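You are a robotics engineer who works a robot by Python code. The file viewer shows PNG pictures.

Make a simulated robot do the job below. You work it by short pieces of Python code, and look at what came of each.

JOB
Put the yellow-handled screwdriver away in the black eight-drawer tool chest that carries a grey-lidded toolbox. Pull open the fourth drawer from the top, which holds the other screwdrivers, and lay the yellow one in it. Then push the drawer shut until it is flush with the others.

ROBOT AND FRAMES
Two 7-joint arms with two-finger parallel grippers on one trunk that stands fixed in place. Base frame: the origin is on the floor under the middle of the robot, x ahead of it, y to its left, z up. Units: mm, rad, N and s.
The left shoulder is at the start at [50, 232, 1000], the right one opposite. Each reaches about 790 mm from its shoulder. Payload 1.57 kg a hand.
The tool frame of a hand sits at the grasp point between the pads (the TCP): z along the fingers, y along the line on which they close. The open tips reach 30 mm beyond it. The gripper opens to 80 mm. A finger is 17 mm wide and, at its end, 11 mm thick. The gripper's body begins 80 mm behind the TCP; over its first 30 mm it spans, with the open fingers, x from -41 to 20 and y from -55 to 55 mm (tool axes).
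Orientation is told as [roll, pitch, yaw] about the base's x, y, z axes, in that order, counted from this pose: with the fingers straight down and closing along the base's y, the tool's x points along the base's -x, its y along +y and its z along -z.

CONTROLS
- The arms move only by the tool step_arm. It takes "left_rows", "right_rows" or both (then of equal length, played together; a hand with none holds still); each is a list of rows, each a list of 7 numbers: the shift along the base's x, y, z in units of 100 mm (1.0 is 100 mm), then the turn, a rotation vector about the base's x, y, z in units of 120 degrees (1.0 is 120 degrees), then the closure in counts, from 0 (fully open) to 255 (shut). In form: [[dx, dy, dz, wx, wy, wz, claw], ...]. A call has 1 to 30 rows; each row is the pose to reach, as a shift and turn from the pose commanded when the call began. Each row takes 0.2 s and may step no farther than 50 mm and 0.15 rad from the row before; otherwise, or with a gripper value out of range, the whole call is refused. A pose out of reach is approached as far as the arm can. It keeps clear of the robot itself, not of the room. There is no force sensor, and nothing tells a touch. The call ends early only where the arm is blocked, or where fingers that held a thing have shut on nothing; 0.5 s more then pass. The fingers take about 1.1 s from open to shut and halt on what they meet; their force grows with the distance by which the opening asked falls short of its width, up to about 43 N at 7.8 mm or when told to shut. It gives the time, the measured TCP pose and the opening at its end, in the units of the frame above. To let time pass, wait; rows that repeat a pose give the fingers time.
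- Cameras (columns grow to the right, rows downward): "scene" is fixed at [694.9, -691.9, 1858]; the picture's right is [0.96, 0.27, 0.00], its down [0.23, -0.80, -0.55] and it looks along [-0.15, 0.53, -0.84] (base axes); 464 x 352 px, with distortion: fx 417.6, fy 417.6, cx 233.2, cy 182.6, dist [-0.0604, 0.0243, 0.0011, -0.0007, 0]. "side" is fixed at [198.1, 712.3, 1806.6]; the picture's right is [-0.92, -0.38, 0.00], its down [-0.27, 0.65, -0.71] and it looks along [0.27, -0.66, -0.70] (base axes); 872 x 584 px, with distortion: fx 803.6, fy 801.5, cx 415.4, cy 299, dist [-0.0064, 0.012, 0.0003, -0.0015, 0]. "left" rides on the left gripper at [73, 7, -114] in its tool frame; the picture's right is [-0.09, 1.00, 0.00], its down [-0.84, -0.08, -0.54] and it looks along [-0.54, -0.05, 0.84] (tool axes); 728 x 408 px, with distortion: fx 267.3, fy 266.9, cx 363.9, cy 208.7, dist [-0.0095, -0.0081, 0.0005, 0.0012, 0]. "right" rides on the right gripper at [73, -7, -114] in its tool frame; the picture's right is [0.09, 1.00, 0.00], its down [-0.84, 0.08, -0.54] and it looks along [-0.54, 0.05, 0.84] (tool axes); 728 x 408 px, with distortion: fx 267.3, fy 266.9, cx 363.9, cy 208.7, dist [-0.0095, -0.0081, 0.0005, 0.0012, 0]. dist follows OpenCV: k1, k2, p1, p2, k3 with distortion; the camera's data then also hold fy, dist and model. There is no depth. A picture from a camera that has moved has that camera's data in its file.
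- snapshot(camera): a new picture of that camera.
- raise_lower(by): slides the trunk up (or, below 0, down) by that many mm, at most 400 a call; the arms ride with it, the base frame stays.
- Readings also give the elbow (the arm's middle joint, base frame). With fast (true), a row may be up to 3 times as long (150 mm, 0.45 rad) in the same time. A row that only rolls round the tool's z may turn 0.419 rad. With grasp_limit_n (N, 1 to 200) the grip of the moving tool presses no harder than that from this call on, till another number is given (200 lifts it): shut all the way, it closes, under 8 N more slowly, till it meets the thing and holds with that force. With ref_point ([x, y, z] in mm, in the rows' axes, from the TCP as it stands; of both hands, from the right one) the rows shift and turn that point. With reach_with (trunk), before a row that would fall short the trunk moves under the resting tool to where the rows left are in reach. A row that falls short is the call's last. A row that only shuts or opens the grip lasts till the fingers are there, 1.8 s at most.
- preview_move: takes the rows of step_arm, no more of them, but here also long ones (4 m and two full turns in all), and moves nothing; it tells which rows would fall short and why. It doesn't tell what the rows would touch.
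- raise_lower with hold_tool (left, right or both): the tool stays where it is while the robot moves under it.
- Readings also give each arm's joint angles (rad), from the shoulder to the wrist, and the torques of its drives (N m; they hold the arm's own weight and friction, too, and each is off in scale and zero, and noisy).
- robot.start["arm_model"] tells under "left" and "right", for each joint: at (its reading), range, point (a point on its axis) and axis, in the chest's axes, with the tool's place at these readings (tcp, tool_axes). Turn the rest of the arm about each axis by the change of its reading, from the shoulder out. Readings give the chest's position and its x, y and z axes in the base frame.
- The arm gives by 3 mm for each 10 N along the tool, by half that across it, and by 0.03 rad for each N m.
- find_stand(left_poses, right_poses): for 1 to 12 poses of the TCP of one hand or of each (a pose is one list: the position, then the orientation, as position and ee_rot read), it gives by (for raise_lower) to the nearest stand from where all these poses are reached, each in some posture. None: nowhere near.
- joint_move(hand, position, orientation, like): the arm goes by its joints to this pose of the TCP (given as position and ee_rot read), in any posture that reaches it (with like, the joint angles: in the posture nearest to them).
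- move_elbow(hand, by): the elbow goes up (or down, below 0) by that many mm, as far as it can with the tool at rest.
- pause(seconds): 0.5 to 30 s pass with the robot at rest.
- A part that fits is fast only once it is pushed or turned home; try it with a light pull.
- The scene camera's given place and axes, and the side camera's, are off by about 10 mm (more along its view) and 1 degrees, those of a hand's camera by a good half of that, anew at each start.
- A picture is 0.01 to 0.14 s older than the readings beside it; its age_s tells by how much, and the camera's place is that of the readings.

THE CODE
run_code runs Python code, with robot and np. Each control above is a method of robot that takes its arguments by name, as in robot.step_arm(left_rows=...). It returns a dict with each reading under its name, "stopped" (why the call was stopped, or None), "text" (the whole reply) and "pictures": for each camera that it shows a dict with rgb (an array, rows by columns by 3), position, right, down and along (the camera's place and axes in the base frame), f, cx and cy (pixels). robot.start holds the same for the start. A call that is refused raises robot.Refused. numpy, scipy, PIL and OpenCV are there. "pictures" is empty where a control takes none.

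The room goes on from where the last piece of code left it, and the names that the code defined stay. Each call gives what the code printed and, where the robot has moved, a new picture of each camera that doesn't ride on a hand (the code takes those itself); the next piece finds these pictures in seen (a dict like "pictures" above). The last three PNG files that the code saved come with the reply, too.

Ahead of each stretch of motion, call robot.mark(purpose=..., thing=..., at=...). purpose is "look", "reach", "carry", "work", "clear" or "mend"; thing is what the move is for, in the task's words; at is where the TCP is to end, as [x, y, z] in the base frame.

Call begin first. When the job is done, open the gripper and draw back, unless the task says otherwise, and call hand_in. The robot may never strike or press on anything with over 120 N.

Request:
begin()

```text
The code runs in /workdir/runs/start0.
time_s: 0.0
left_position: [336.8, 89.2, 1174.8]
left_ee_rot: [-0.003, 0.0, 0.002]
left_width: 80.1
left_joint angles: [2.625, 0.293, -1.784, 1.21, 2.508, -2.011, 1.026]
left_joint torques: [8.68, 0.86, 2.5, -3.42, 0.03, 0.0, 0.0]
left_elbow: [195.3, 296.5, 1248.6]
right_position: [402.7, -250.4, 1190.1]
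right_ee_rot: [-0.001, -0.002, 0.001]
right_width: 80.0
right_joint angles: [2.806, 0.305, -2.56, 0.949, 2.66, -2.011, 0.281]
right_joint torques: [12.0, -1.84, 1.41, -6.13, -0.03, -0.13, -0.06]
right_elbow: [158.2, -307.6, 1263.6]
trunk travel left (down, up): [-169.0, 274.0]
chest position: [-1.0, -0.3, 1001.9]
chest axes: [[1.0, 0.0, 0.0], [0.0, 1.0, 0.0], [0.0, 0.0, 1.0]]
at 0 s; pictures: scene, side
```

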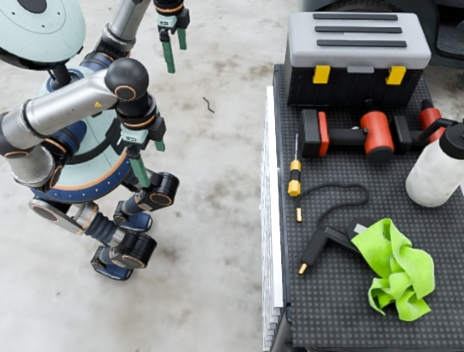

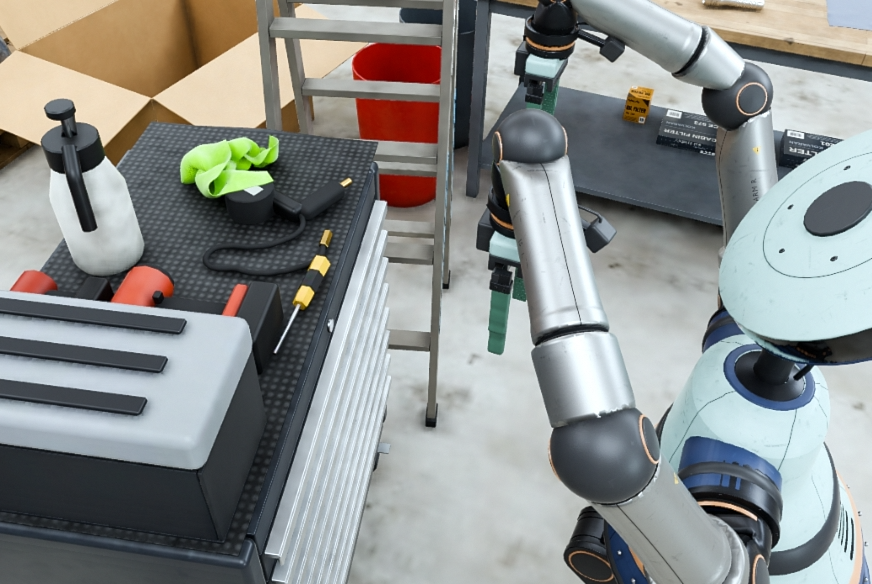

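```python
import numpy as np, cv2, pprint
from PIL import Image
print({k:(v if k not in('pictures',) else list(v)) for k,v in robot.start.items()})
P={}
for c in ['scene','side','left','right']:
    r=robot.snapshot(camera=c)
    P[c]=r['pictures'][c]
    print(c,{k:v for k,v in P[c].items() if k!='rgb'})
    Image.fromarray(P[c]['rgb']).save(f'{c}0.png')
def up(img,box,s,name):
    x0,y0,x1,y1=box
    Image.fromarray(img[y0:y1,x0:x1]).resize(((x1-x0)*s,(y1-y0)*s),Image.LANCZOS).save(name)
up(P['left']['rgb'],(0,0,728,408),2,'l.png')
up(P['right']['rgb'],(0,0,728,408),2,'r.png')
up(P['scene']['rgb'],(0,0,464,352),3,'s.png')
```

```text
{'stopped': None, 'text': 'time_s: 0.0\nleft_position: [336.8, 89.2, 1174.8]\nleft_ee_rot: [-0.003, 0.0, 0.002]\nleft_width: 80.1\nleft_joint angles: [2.625, 0.293, -1.784, 1.21, 2.508, -2.011, 1.026]\nleft_joint torques: [8.68, 0.86, 2.5, -3.42, 0.03, 0.0, 0.0]\nleft_elbow: [195.3, 296.5, 1248.6]\nright_position: [402.7, -250.4, 1190.1]\nright_ee_rot: [-0.001, -0.002, 0.001]\nright_width: 80.0\nright_joint angles: [2.806, 0.305, -2.56, 0.949, 2.66, -2.011, 0.281]\nright_joint torques: [12.0, -1.84, 1.41, -6.13, -0.03, -0.13, -0.06]\nright_elbow: [158.2, -307.6, 1263.6]\ntrunk travel left (down, up): [-169.0, 274.0]\nchest position: [-1.0, -0.3, 1001.9]\nchest axes: [[1.0, 0.0, 0.0], [0.0, 1.0, 0.0], [0.0, 0.0, 1.0]]', 'time_s': 0.0, 'left_position': [336.8, 89.2, 1174.8], 'left_ee_rot': [-0.003, 0.0, 0.002], 'left_width': 80.1, 'left_joint angles': [2.625, 0.293, -1.784, 1.21, 2.508, -2.011, 1.026], 'left_joint torques': [8.68, 0.86, 2.5, -3.42, 0.03, 0.0, 0.0], 'left_elbow': [195.3, 296.5, 1248.6], 'right_position': [402.7, -250.4, 1190.1], 'right_ee_rot': [-0.001, -0.002, 0.001], 'right_width': 80.0, 'right_joint angles': [2.806, 0.305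, -2.56, 0.949, 2.66, -2.011, 0.281], 'right_joint torques': [12.0, -1.84, 1.41, -6.13, -0.03, -0.13, -0.06], 'right_elbow': [158.2, -307.6, 1263.6], 'trunk travel left (down, up)': [-169.0, 274.0], 'chest position': [-1.0, -0.3, 1001.9], 'chest axes': [[1.0, 0.0, 0.0], [0.0, 1.0, 0.0], [0.0, 0.0, 1.0]], 'pictures': ['scene', 'right', 'left', 'side'], 'arm_model': {'left': {'at': [2.62498, 0.29252, -1.7839, 1.20899, 2.50856, -2.0101, 1.0266], 'range': [[-1.15192, 2.96706], [-0.40143, 2.56563], [-2.56563, 2.56563], [0.03491, 2.51327], [-2.86234, 2.86234], [-2.00713, 2.00713], [-3.00197, 3.00197]], 'point': [[50.0, 167.7, 0.0], [50.0, 232.1, 0.0], [91.8, 257.6, 73.6], [195.7, 298.3, 248.0], [245.1, 239.8, 301.5], [336.1, 89.9, 384.1], [336.1, 89.9, 329.1]], 'axis': [[0.0, -1.0, 0.0], [-0.8695, 0.0, 0.4939], [-0.4729, -0.2883, -0.8326], [0.8197, 0.2025, -0.5357], [-0.4696, 0.7732, -0.4262], [-0.8549, -0.5188, 0.0007], [0.0, 0.0013, 1.0]], 'slides': [False, False, False, False, False, False, False], 'tcp': [336.1, 89.7, 174.1], 'tool_axes': [[-1.0, -0.0013, 0.0], [-0.0013, 1.0, -0.0013], [0.0, -0.0013, -1.0]]}, 'right': {'at': [2.80562, 0.30596, -2.56005, 0.95033, 2.66006, -2.0101, 0.28117], 'range': [[-1.15192, 2.96706], [-0.40143, 2.56563], [-2.56563, 2.56563], [0.03491, 2.51327], [-2.86234, 2.86234], [-2.00713, 2.00713], [-3.00197, 3.00197]], 'point': [[50.0, -167.7, 0.0], [50.0, -232.1, 0.0], [77.8, -258.7, 79.5], [159.4, -310.3, 262.7], [234.0, -298.4, 317.7], [402.4, -249.8, 400.3], [402.5, -249.8, 345.3]], 'axis': [[0.0, -1.0, 0.0], [0.9441, 0.0, -0.3296], [0.3143, -0.3012, 0.9003], [-0.4357, 0.7968, 0.4187], [0.869, 0.251, 0.4265], [0.2774, -0.9607, 0.0003], [0.0014, 0.0001, -1.0]], 'slides': [False, False, False, False, False, False, False], 'tcp': [402.7, -249.7, 190.3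], 'tool_axes': [[-1.0, 0.0, -0.0014], [0.0, 1.0, 0.0001], [0.0014, 0.0001, -1.0]]}}}
scene {'position': array([ 694.9, -691.9, 1858. ]), 'right': array([0.9627, 0.2704, 0.    ]), 'down': array([ 0.2258, -0.804 , -0.5501]), 'along': array([-0.1487,  0.5296, -0.8351]), 'f': 417.6, 'cx': 233.2, 'cy': 182.6, 'fy': 417.6, 'dist': array([-0.0604,  0.0243,  0.0011, -0.0007,  0.    ]), 'model': 'radial', 'age_s': 0.09}
side {'position': array([ 198.1,  712.3, 1806.6]), 'right': array([-0.9242, -0.382 ,  0.    ]), 'down': array([-0.2676,  0.6475, -0.7135]), 'along': array([ 0.2726, -0.6594, -0.7007]), 'f': 803.6, 'cx': 415.4, 'cy': 299.0, 'fy': 801.5, 'dist': array([-0.0064,  0.012 ,  0.0003, -0.0015,  0.    ]), 'model': 'radial', 'age_s': 0.089}
left {'position': array([ 263.2,   96.5, 1288.7]), 'right': array([ 0.0902,  0.9959, -0.0027]), 'down': array([ 0.8373, -0.0744,  0.5417]), 'along': array([ 0.5392, -0.0512, -0.8406]), 'f': 267.3, 'cx': 363.9, 'cy': 208.7, 'fy': 266.9, 'dist': array([-0.0095, -0.0081,  0.0005,  0.0012,  0.    ]), 'model': 'radial', 'age_s': 0.086}
right {'position': array([ 330.5, -257.4, 1304. ]), 'right': array([-9.130e-02,  9.958e-01,  4.000e-04]), 'down': array([0.8361, 0.0765, 0.5432]), 'along': array([ 0.5409,  0.0499, -0.8396]), 'f': 267.3, 'cx': 363.9, 'cy': 208.7, 'fy': 266.9, 'dist': array([-0.0095, -0.0081,  0.0005,  0.0012,  0.    ]), 'model': 'radial', 'age_s': 0.085}
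at 0 s; pictures: l.png, r.png, s.png
```

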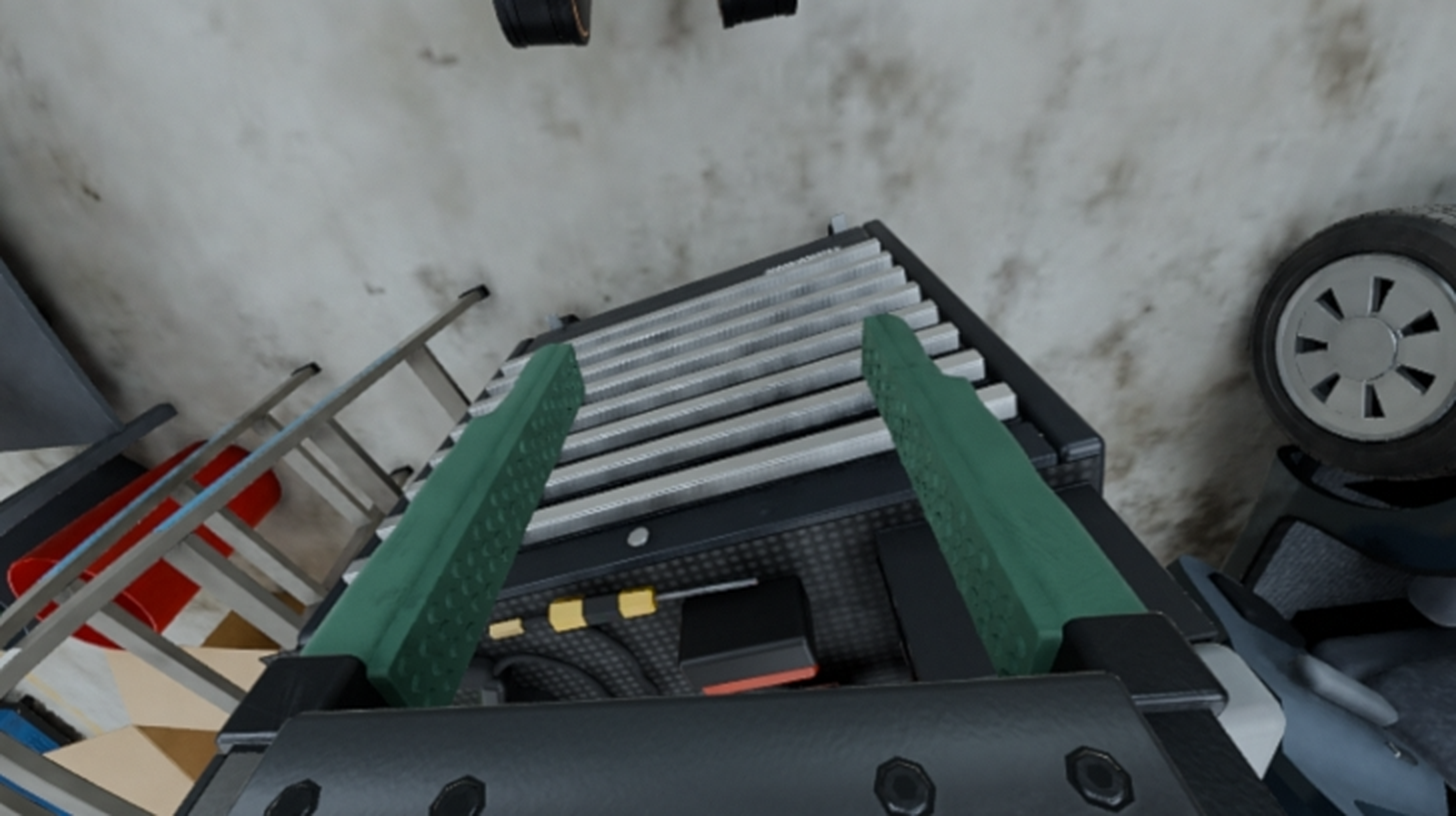

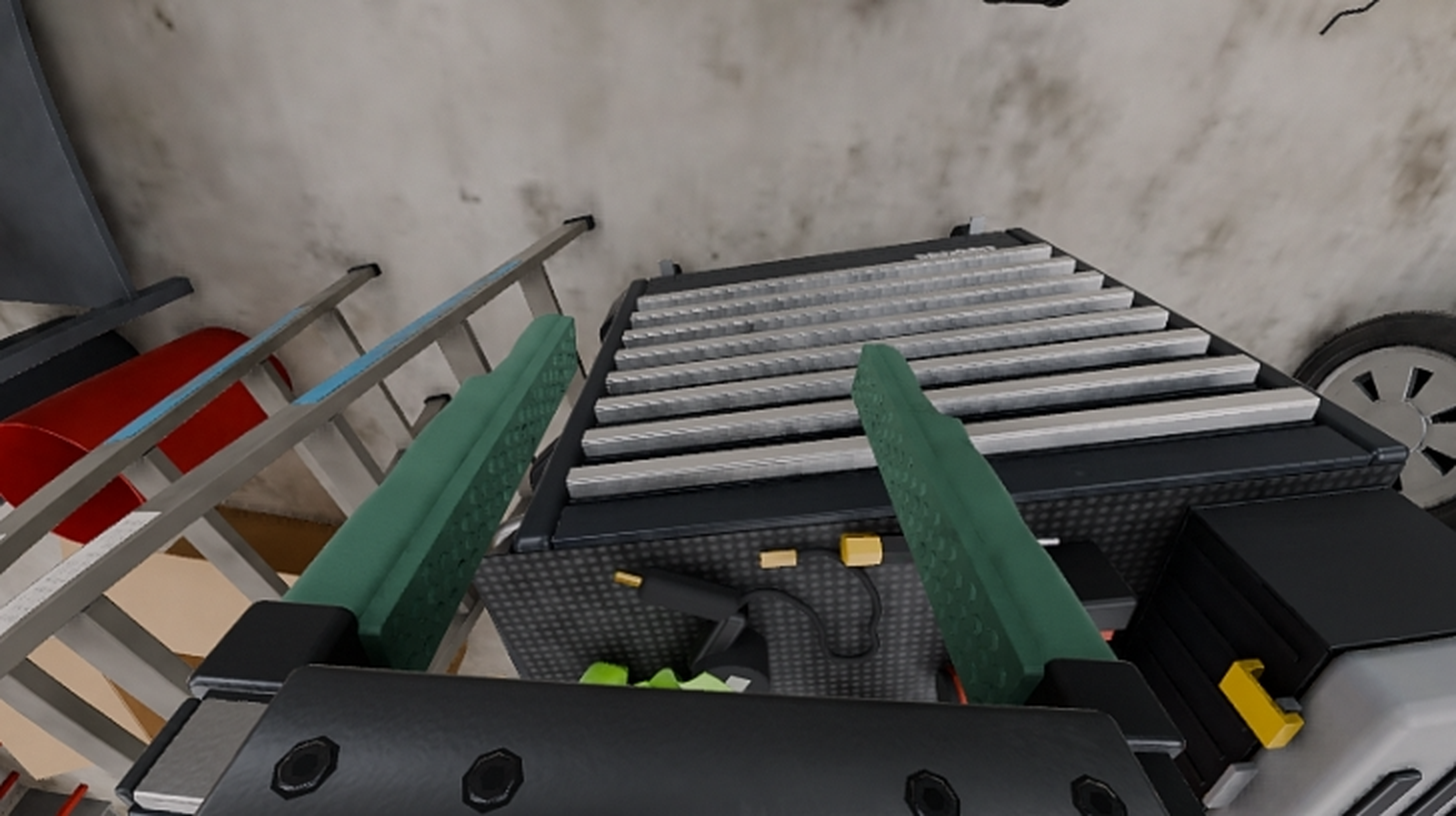

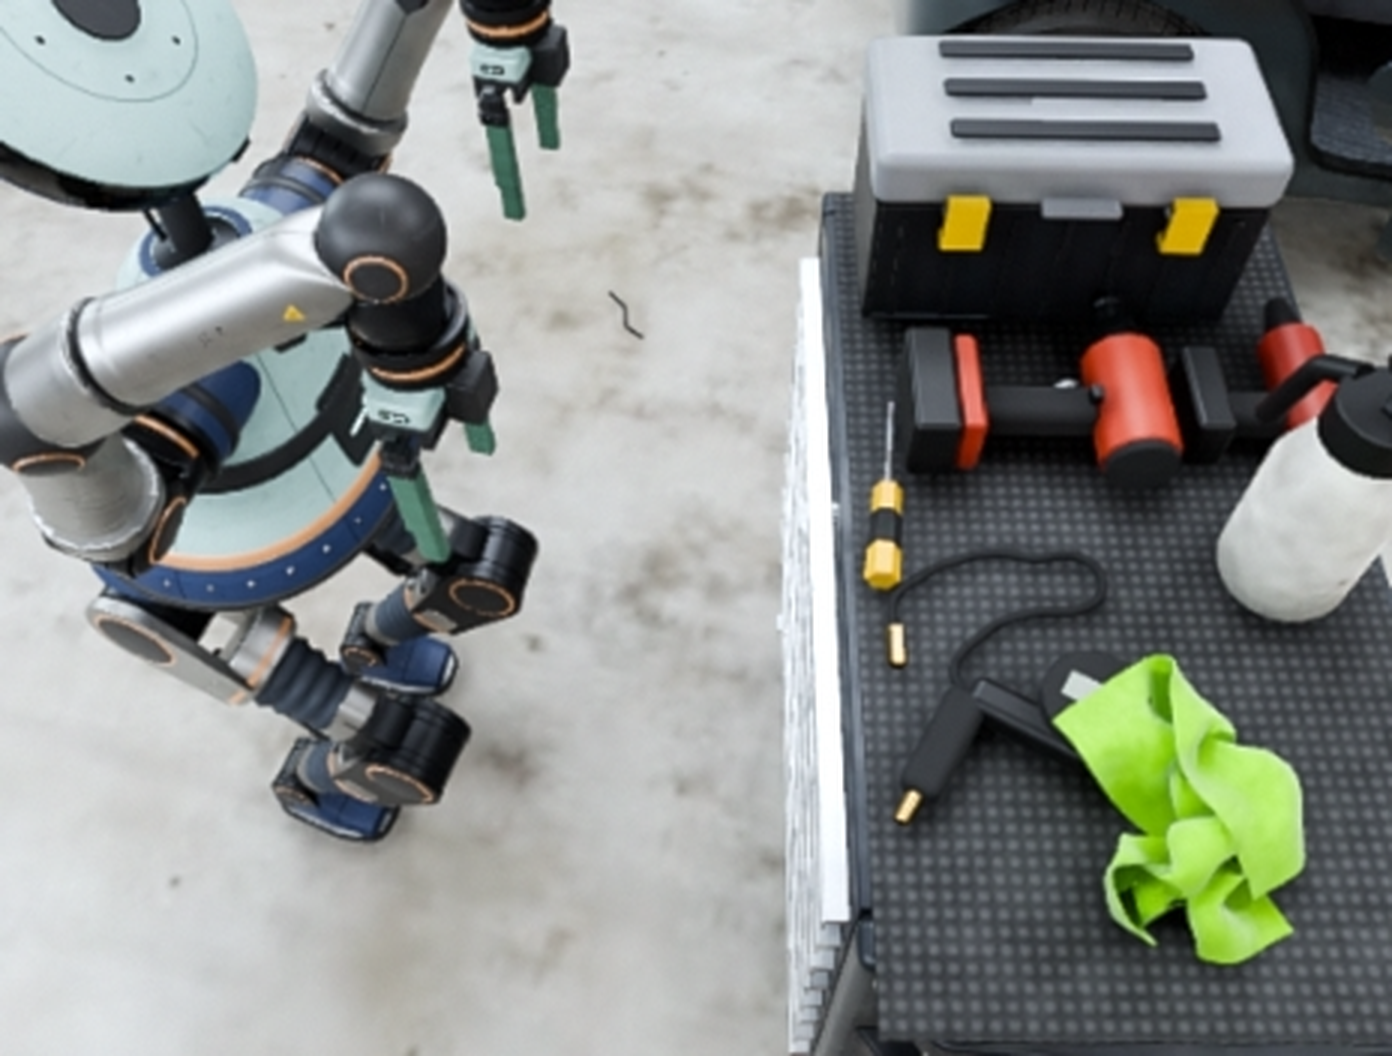

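```python
from PIL import ImageDraw
def crop(img,box,s,name,grid=20,pts=None,gain=1.0,gamma=1.0):
    x0,y0,x1,y1=box
    a=img[y0:y1,x0:x1].astype(float)/255
    a=(np.clip(a*gain,0,1)**gamma*255).astype(np.uint8)
    im=Image.fromarray(a).resize(((x1-x0)*s,(y1-y0)*s),Image.BICUBIC)
    d=ImageDraw.Draw(im)
    if grid:
        for x in range((x0//grid+1)*grid,x1,grid):
            X=(x-x0+0.5)*s; d.line([(X,0),(X,8)],fill=(255,255,0)); d.text((X+2,8),str(x),fill=(255,255,0))
            for y in range((y0//grid+1)*grid,y1,grid):
                Y=(y-y0+0.5)*s; d.ellipse([X-1,Y-1,X+1,Y+1],fill=(0,255,255))
        for y in range((y0//grid+1)*grid,y1,grid):
            Y=(y-y0+0.5)*s; d.line([(0,Y),(8,Y)],fill=(255,255,0)); d.text((10,Y-5),str(y),fill=(255,255,0))
    if pts is not None:
        for p in pts:
            X=(p[0]-x0+0.5)*s;Y=(p[1]-y0+0.5)*s
            d.ellipse([X-2,Y-2,X+2,Y+2],fill=(255,0,0))
    im.save(name)
def K(c): return np.array([[c['f'],0,c['cx']],[0,c.get('fy',c['f']),c['cy']],[0,0,1.]])
def Rm(c): return np.array([c['right'],c['down'],c['along']],float)
def ray(c,uv):
    p=cv2.undistortPoints(np.array([[uv]],float),K(c),np.array(c['dist'],float))[0,0]
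    d=Rm(c).T@np.array([p[0],p[1],1]); return np.array(c['position'],float),d/np.linalg.norm(d)
def proj(c,X):
    X=np.atleast_2d(np.array(X,float)); Xc=(X-c['position'])@Rm(c).T
    p,_=cv2.projectPoints(Xc,np.zeros(3),np.zeros(3),K(c),np.array(c['dist'],float)); return p[:,0]
def tri(obs):
    A=np.zeros((3,3));b=np.zeros(3)
    for c,uv in obs:
        o,d=ray(c,uv);M=np.eye(3)-np.outer(d,d);A+=M;b+=M@o
    X=np.linalg.solve(A,b)
    return X,[np.round(proj(c,X)[0]-uv,1) for c,uv in obs]
def onz(c,uv,z):
    o,d=ray(c,uv); return o+d*(z-o[2])/d[2]
crop(P['left']['rgb'],(400,90,580,270),7,'a.png',gamma=0.7)
crop(P['right']['rgb'],(500,100,720,260),6,'b.png',gamma=0.7)
crop(P['right']['rgb'],(230,120,450,300),6,'c.png',gamma=0.7)
```

```text
at 0 s; pictures: a.png, b.png, c.png
```

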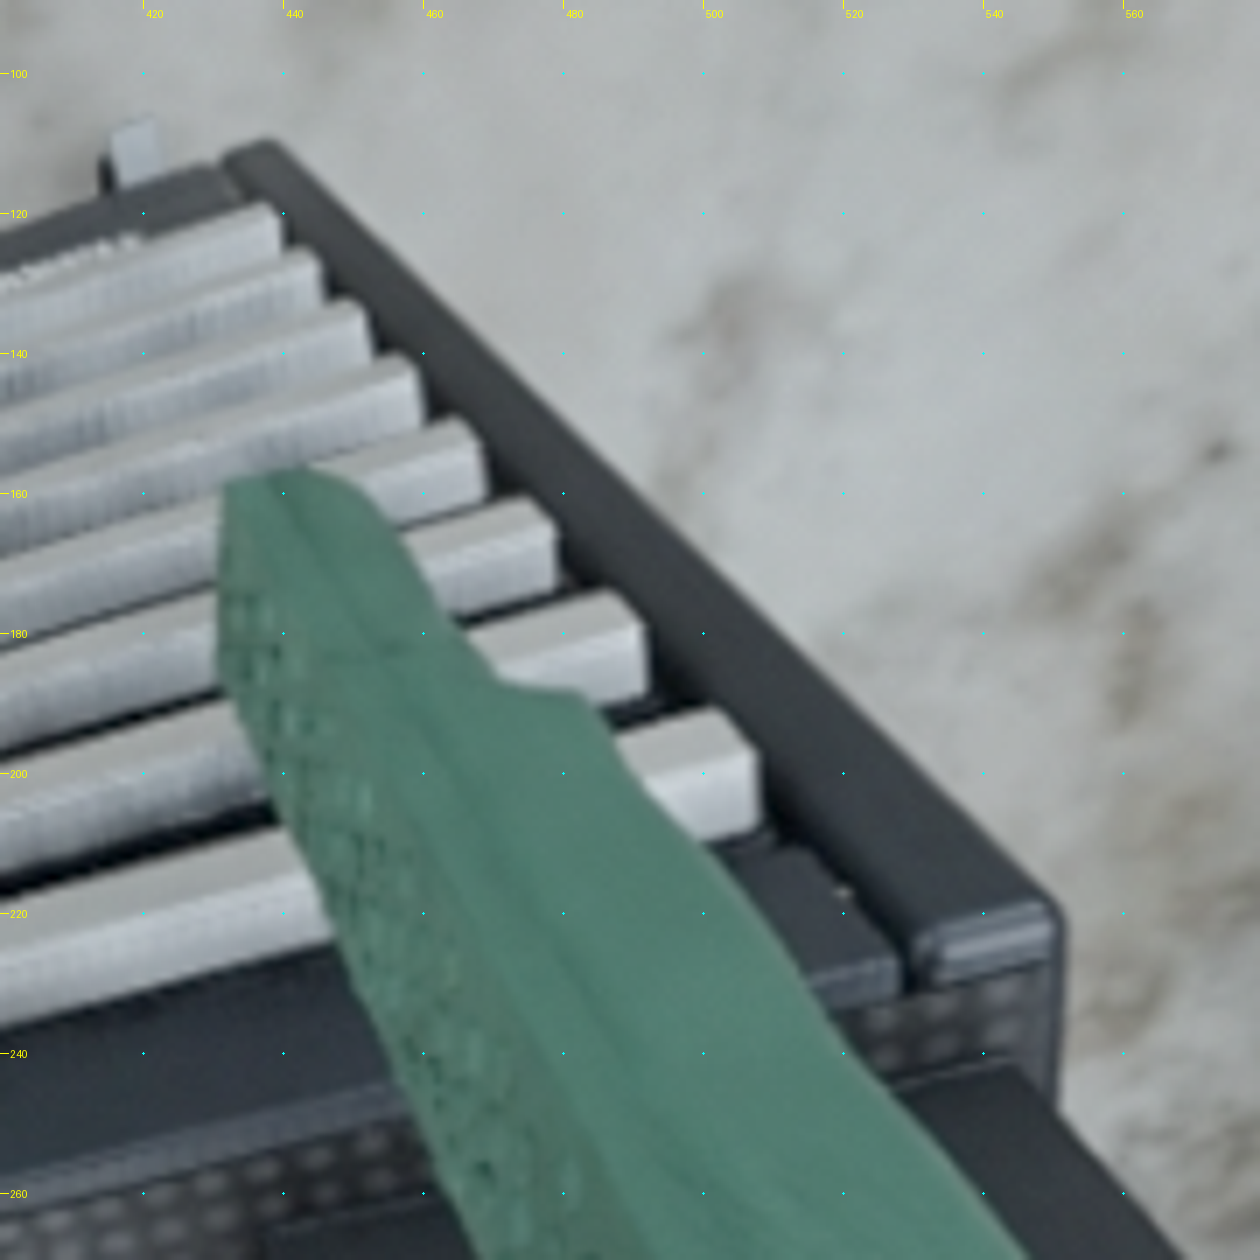

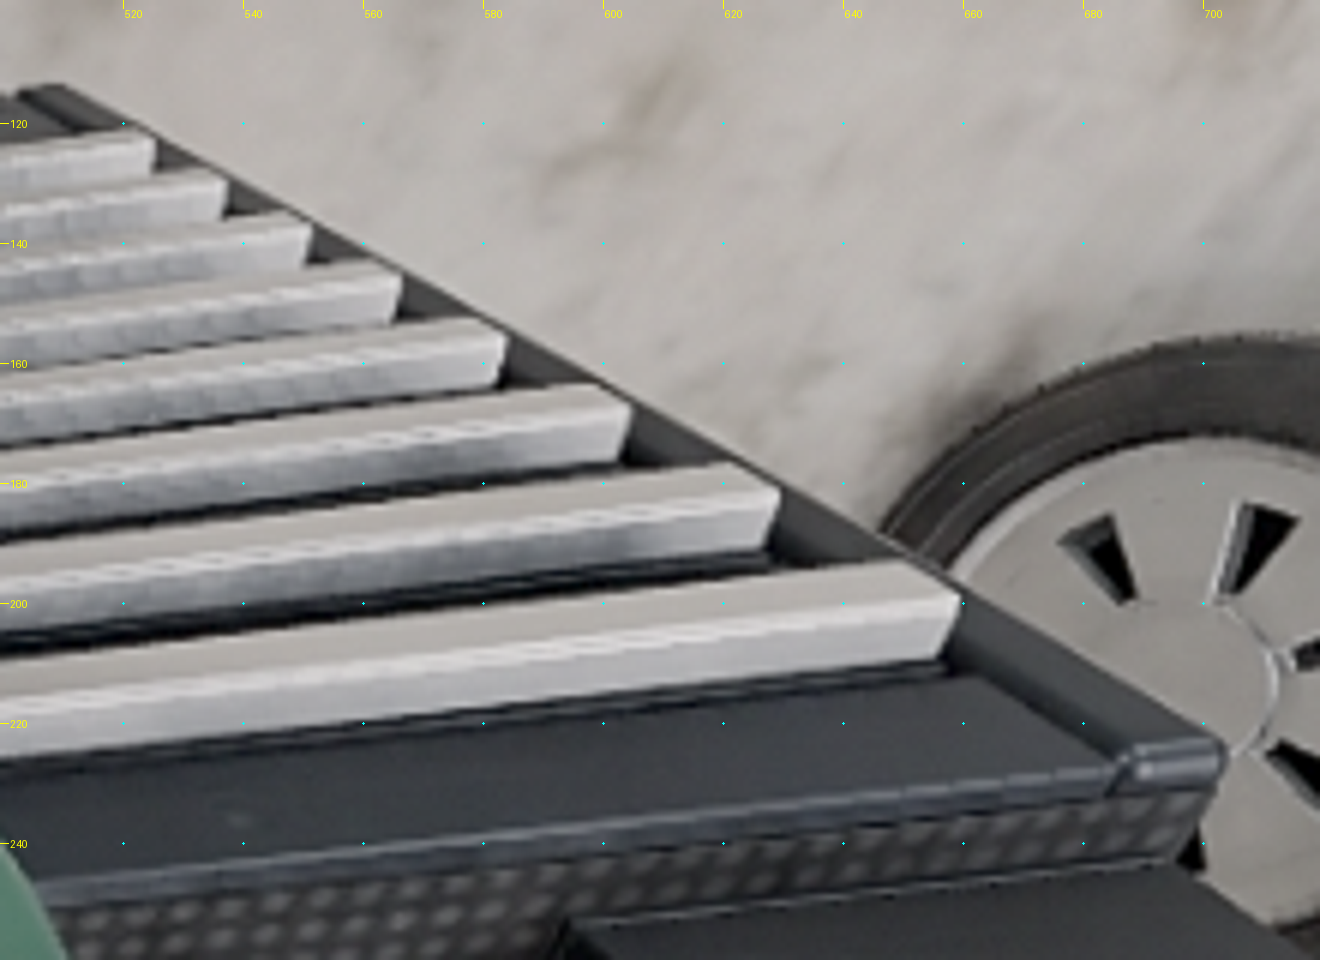

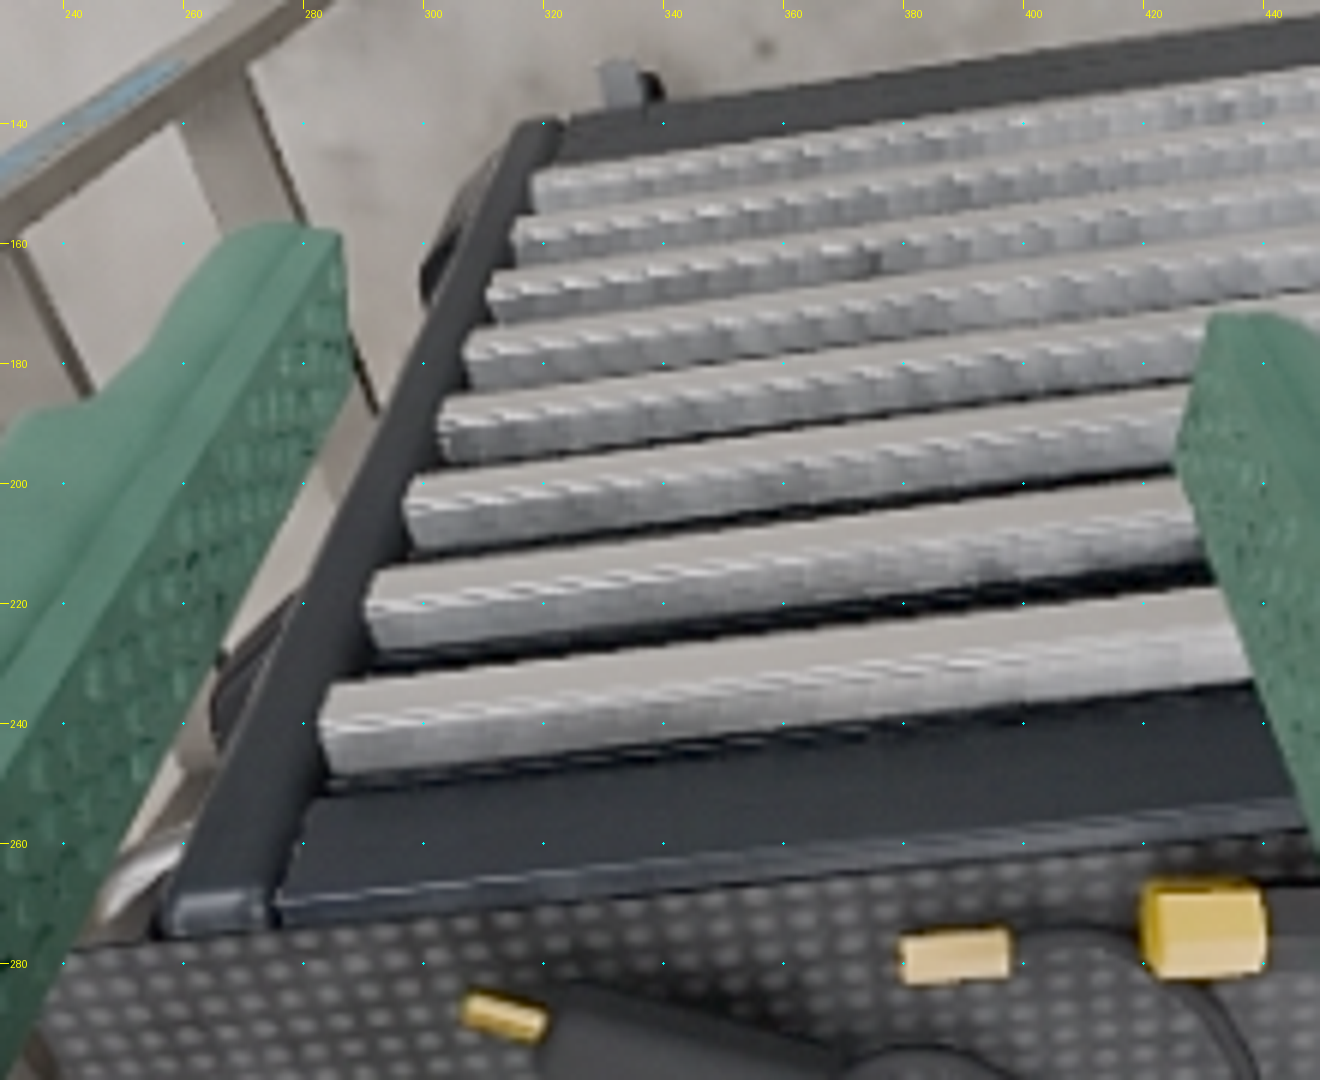

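```python
crop(P['side']['rgb'],(230,380,430,584),6,'a.png',gamma=0.8)
crop(P['side']['rgb'],(240,150,440,380),6,'b.png',gamma=0.8)
crop(P['scene']['rgb'],(240,50,380,352),4,'c.png',gamma=1)
```

```text
at 0 s; pictures: a.png, b.png, c.png
```

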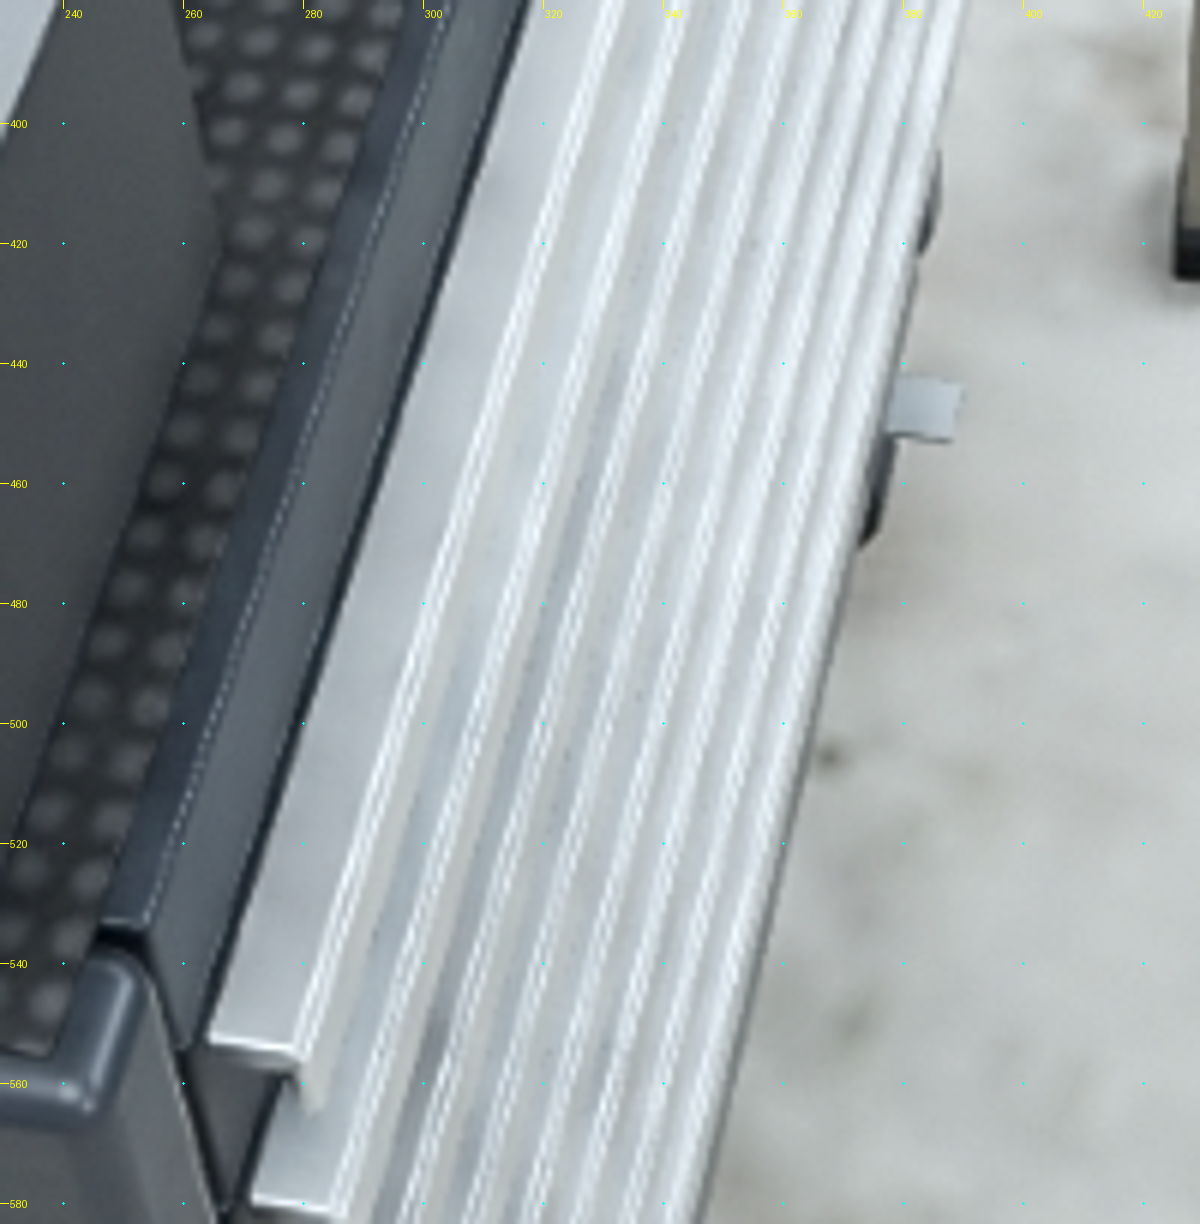

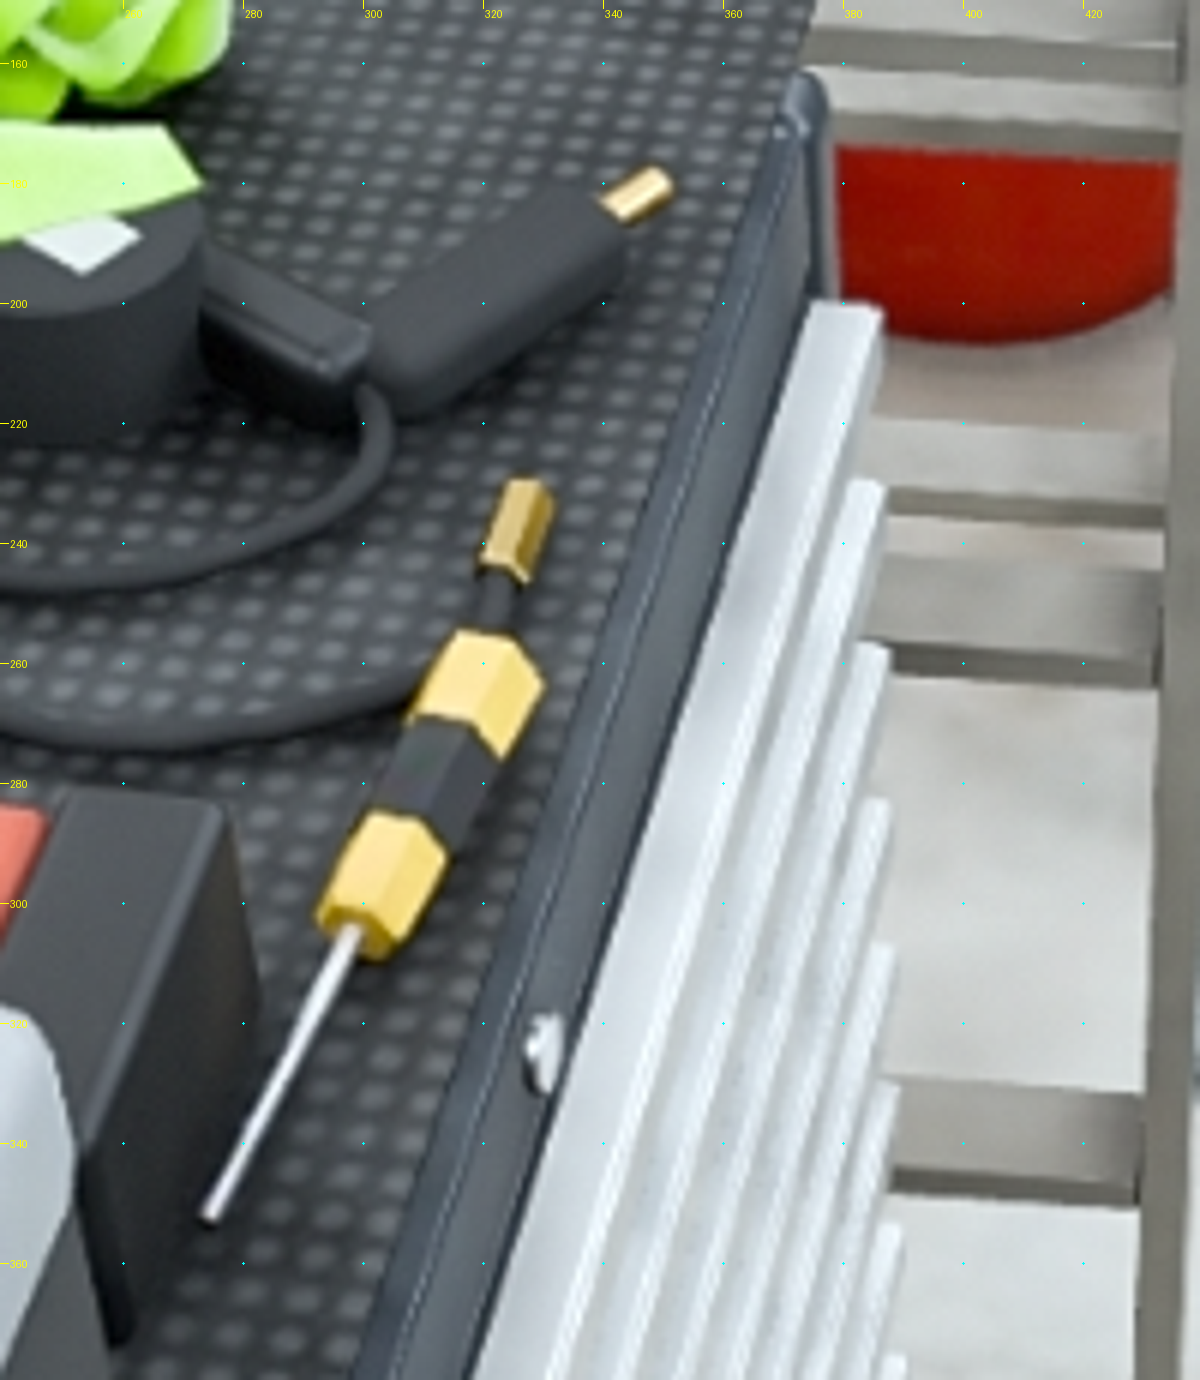

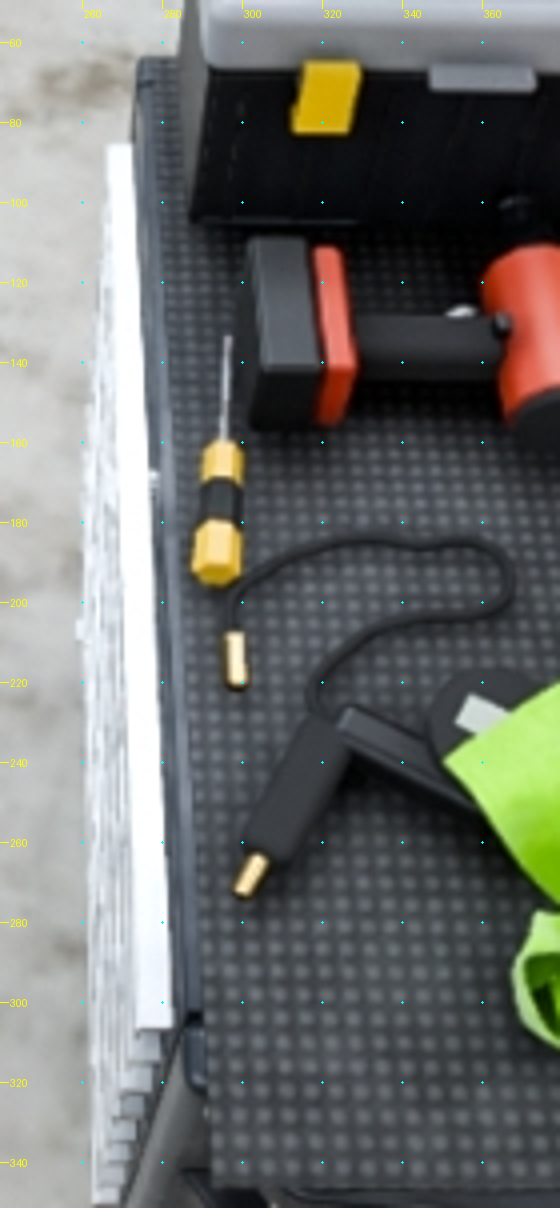

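```python
from scipy.optimize import least_squares
from scipy.spatial.transform import Rotation as Ro
obs=[]
def add(cam,name,uv): obs.append((cam,name,np.array(uv,float)))
for i,uv in enumerate([(507.4,196.6),(491.4,178.4),(478.9,164.8),(468.2,152.4),(459.4,142.6),(451.8,134.4),(445.4,126.8),(439.4,119.9)]): add('left',('A',i,'tf'),uv)
for i,uv in enumerate([(659.7,198.8),(629.7,181.2),(604.8,166.8),(584,155.3),(566.7,145.3),(551.5,136.8),(537.5,129.5),(525.5,122.7)]): add('right',('A',i,'tf'),uv)
for i,uv in enumerate([(282.8,240.3),(290.3,220),(296.8,203.7),(302.3,189.5),(306.8,177.8),(310.8,167.7),(314.8,158.2),(318,150.3)]): add('right',('B',i,'tf'),uv)
for i,uv in enumerate([(386.5,200.7),(387.2,230),(387.8,257.3),(388.2,282.8),(388.8,307),(389.3,330.2),(390,353.7),(390.5,375.5)]): add('side',('B',i,'tf'),uv)
add('left',('A',0,'tb'),(508.4,207.4));add('left',('A',0,'lb'),(502.1,190.4));add('left',('A',1,'lb'),(486.9,173.6));add('left',('A',2,'lb'),(474.9,160.4))
add('right',('A',0,'tb'),(656.2,209));add('right',('A',0,'lb'),(650.3,192.8));add('right',('A',1,'lb'),(621.7,176.5));add('right',('A',2,'lb'),(598.5,163.3))
add('right',('B',0,'tb'),(284.3,248.8));add('right',('B',0,'lb'),(284.7,233.7))
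add('side',('A',0,'tf'),(280,554.8));add('side',('A',0,'tb'),(264.3,552.8));add('side',('A',0,'lb'),(282.5,564.5));add('side',('A',1,'tf'),(287.3,580.8));add('side',('A',1,'tb'),(271.3,579.2));add('side',('B',0,'tb'),(375.3,199.5))
add('scene',('A',0,'tf'),(266.5,85.8));add('scene',('B',0,'tf'),(273.8,306.5));add('scene',('B',0,'tb'),(282.5,306))
free={'tip':dict(side=(274.3,352.5),scene=(296.5,133.5),left=(378,290),right=(528.5,270)),
'lock':dict(side=(329.8,325),left=(318.5,268),scene=(277.8,169)),
'br1':dict(side=(325.5,237.8),scene=(298.5,214.5),right=(388.7,278.7),left=(252.5,314)),
'br2':dict(side=(345.5,182.2),scene=(302.3,268.5),right=(313.7,288.8)),
'neck':dict(side=(298.5,304),scene=(295.2,160.5),left=(327.5,299.5))}
for n,d in free.items():
    print(n,tri([(P[c],np.array(uv)) for c,uv in d.items()]))
    for c,uv in d.items(): add(c,n,uv)
for nm in [('A',0,'tf'),('B',0,'tf'),('A',3,'tf'),('B',3,'tf')]:
    print(nm,tri([(P[c],uv) for c,n,uv in obs if n==nm]))
def pert(c,p):
    c=dict(c);R=Ro.from_rotvec(p[3:]).as_matrix()
    c['position']=np.array(c['position'])+p[:3]
    for k in('right','down','along'): c[k]=R@np.array(c[k])
    return c
cams=['scene','side','left','right'];fn=list(free)
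def chestpt(m,n):
    cx,cy,th,w,dep,lip=m[:6];z=m[6+n[1]]
    nn=np.array([np.cos(th),np.sin(th),0]);tt=np.array([-np.sin(th),np.cos(th),0])
    X=np.array([cx,cy,z])+tt*w/2*(1 if n[0]=='A' else -1)
    if n[2]=='tb':X=X+nn*dep
    if n[2]=='lb':X=X-[0,0,lip]
    return X
def res(x):
    C={c:pert(P[c],x[6*i:6*i+6]) for i,c in enumerate(cams)}
    m=x[24:38];F=x[38:].reshape(-1,3);r=[]
    for c,n,uv in obs:
        X=chestpt(m,n) if isinstance(n,tuple) else F[fn.index(n)]
        r+=list((proj(C[c],X)[0]-uv)/0.6)
    for i,c in enumerate(cams):
        s=1 if i<2 else 0.55
        r+=list(x[6*i:6*i+3]/(6*s))+list(x[6*i+3:6*i+6]/(0.011*s))
    return np.array(r)
x0=np.r_[np.zeros(24),570,-80,0.25,600,22,24,np.arange(8)*-75+880,np.ravel([tri([(P[c],np.array(uv)) for c,uv in free[n].items()])[0] for n in fn])]
s=least_squares(res,x0,x_scale='jac');x=s.x
sd=np.sqrt(np.diag(np.linalg.inv(s.jac.T@s.jac)))
np.set_printoptions(suppress=True,precision=3,linewidth=150)
print(x[:24].reshape(4,6));print(x[24:38],sd[24:38]);print(dict(zip(fn,x[38:].reshape(-1,3))));print(np.sqrt(np.mean(s.fun**2)),np.abs(s.fun).max())
C0={c:pert(P[c],x[6*i:6*i+6]) for i,c in enumerate(cams)};m0=x[24:38].copy()
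crop(P['left']['rgb'],(220,240,440,360),6,'a.png',gamma=0.7)
crop(P['side']['rgb'],(460,60,620,380),4,'b.png',gamma=0.8)
crop(P['scene']['rgb'],(110,0,210,200),6,'c.png',gamma=1)
```

```text
tip (array([666.23360507,  85.85717665, 951.97980175]), [array([4.7, 2. ]), array([1.6, 1.7]), array([0.2, 1.7]), array([3., 1.])])
lock (array([635.87492274, -22.42193886, 918.16279704]), [array([4.4, 0.8]), array([2.3, 2.5]), array([0.5, 1. ])])
br1 (array([ 716.37873679, -170.39984318,  951.19659981]), [array([3.7, 0.7]), array([0.1, 2.3]), array([2.1, 2.1]), array([1.5, 0.9])])
br2 (array([ 749.98355241, -310.45481501,  959.41550481]), [array([2.2, 0.7]), array([-0.3,  2.3]), array([2.8, 2.7])])
neck (array([678.60678111,  -9.21306625, 958.17900808]), [array([4.1, 1.4]), array([1.1, 0.6]), array([1.2, 2. ])])
('A', 0, 'tf') (array([529.30007203, 326.07673756, 880.64500639]), [array([-0.8,  3.5]), array([ 3.1, -0. ]), array([7. , 3.9]), array([1.6, 0.9])])
('B', 0, 'tf') (array([ 706.40277979, -386.67687219,  876.8050253 ]), [array([2.7, 3.1]), array([2.4, 0.8]), array([-0.9,  2.1])])
('A', 3, 'tf') (array([530.95512562, 332.87825011, 651.77882963]), [array([0.2, 1.1]), array([-0. , -1.1])])
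('B', 3, 'tf') (array([ 713.24083024, -397.65490961,  647.21537144]), [array([-0.5,  2.4]), array([2.3, 2.2])])
[[-2.998 -0.096  0.021 -0.004  0.011 -0.016]
 [-7.17   0.976  2.304 -0.005  0.006 -0.   ]
 [ 3.894 -1.161 -1.47  -0.001 -0.002 -0.004]
 [-0.819  0.895  0.767 -0.    -0.005  0.008]]
[611.667 -33.094   0.237 729.968  21.275  22.774 884.046 812.74  742.192 670.711 600.124 528.4   451.621 375.085] [2.787 2.488 0.003 3.536 0.507 0.712 3.523 3.848 4.191 4.579 4.948 5.338 5.77  6.215]
{'tip': array([661.476,  82.389, 955.051]), 'lock': array([631.011, -26.64 , 919.779]), 'br1': array([ 709.908, -171.859,  955.412]), 'br2': array([ 741.757, -312.021,  964.304]), 'neck': array([673.98 , -13.551, 959.651])}
0.5057380243205434 1.6279321299443459
at 0 s; pictures: a.png, b.png, c.png
```

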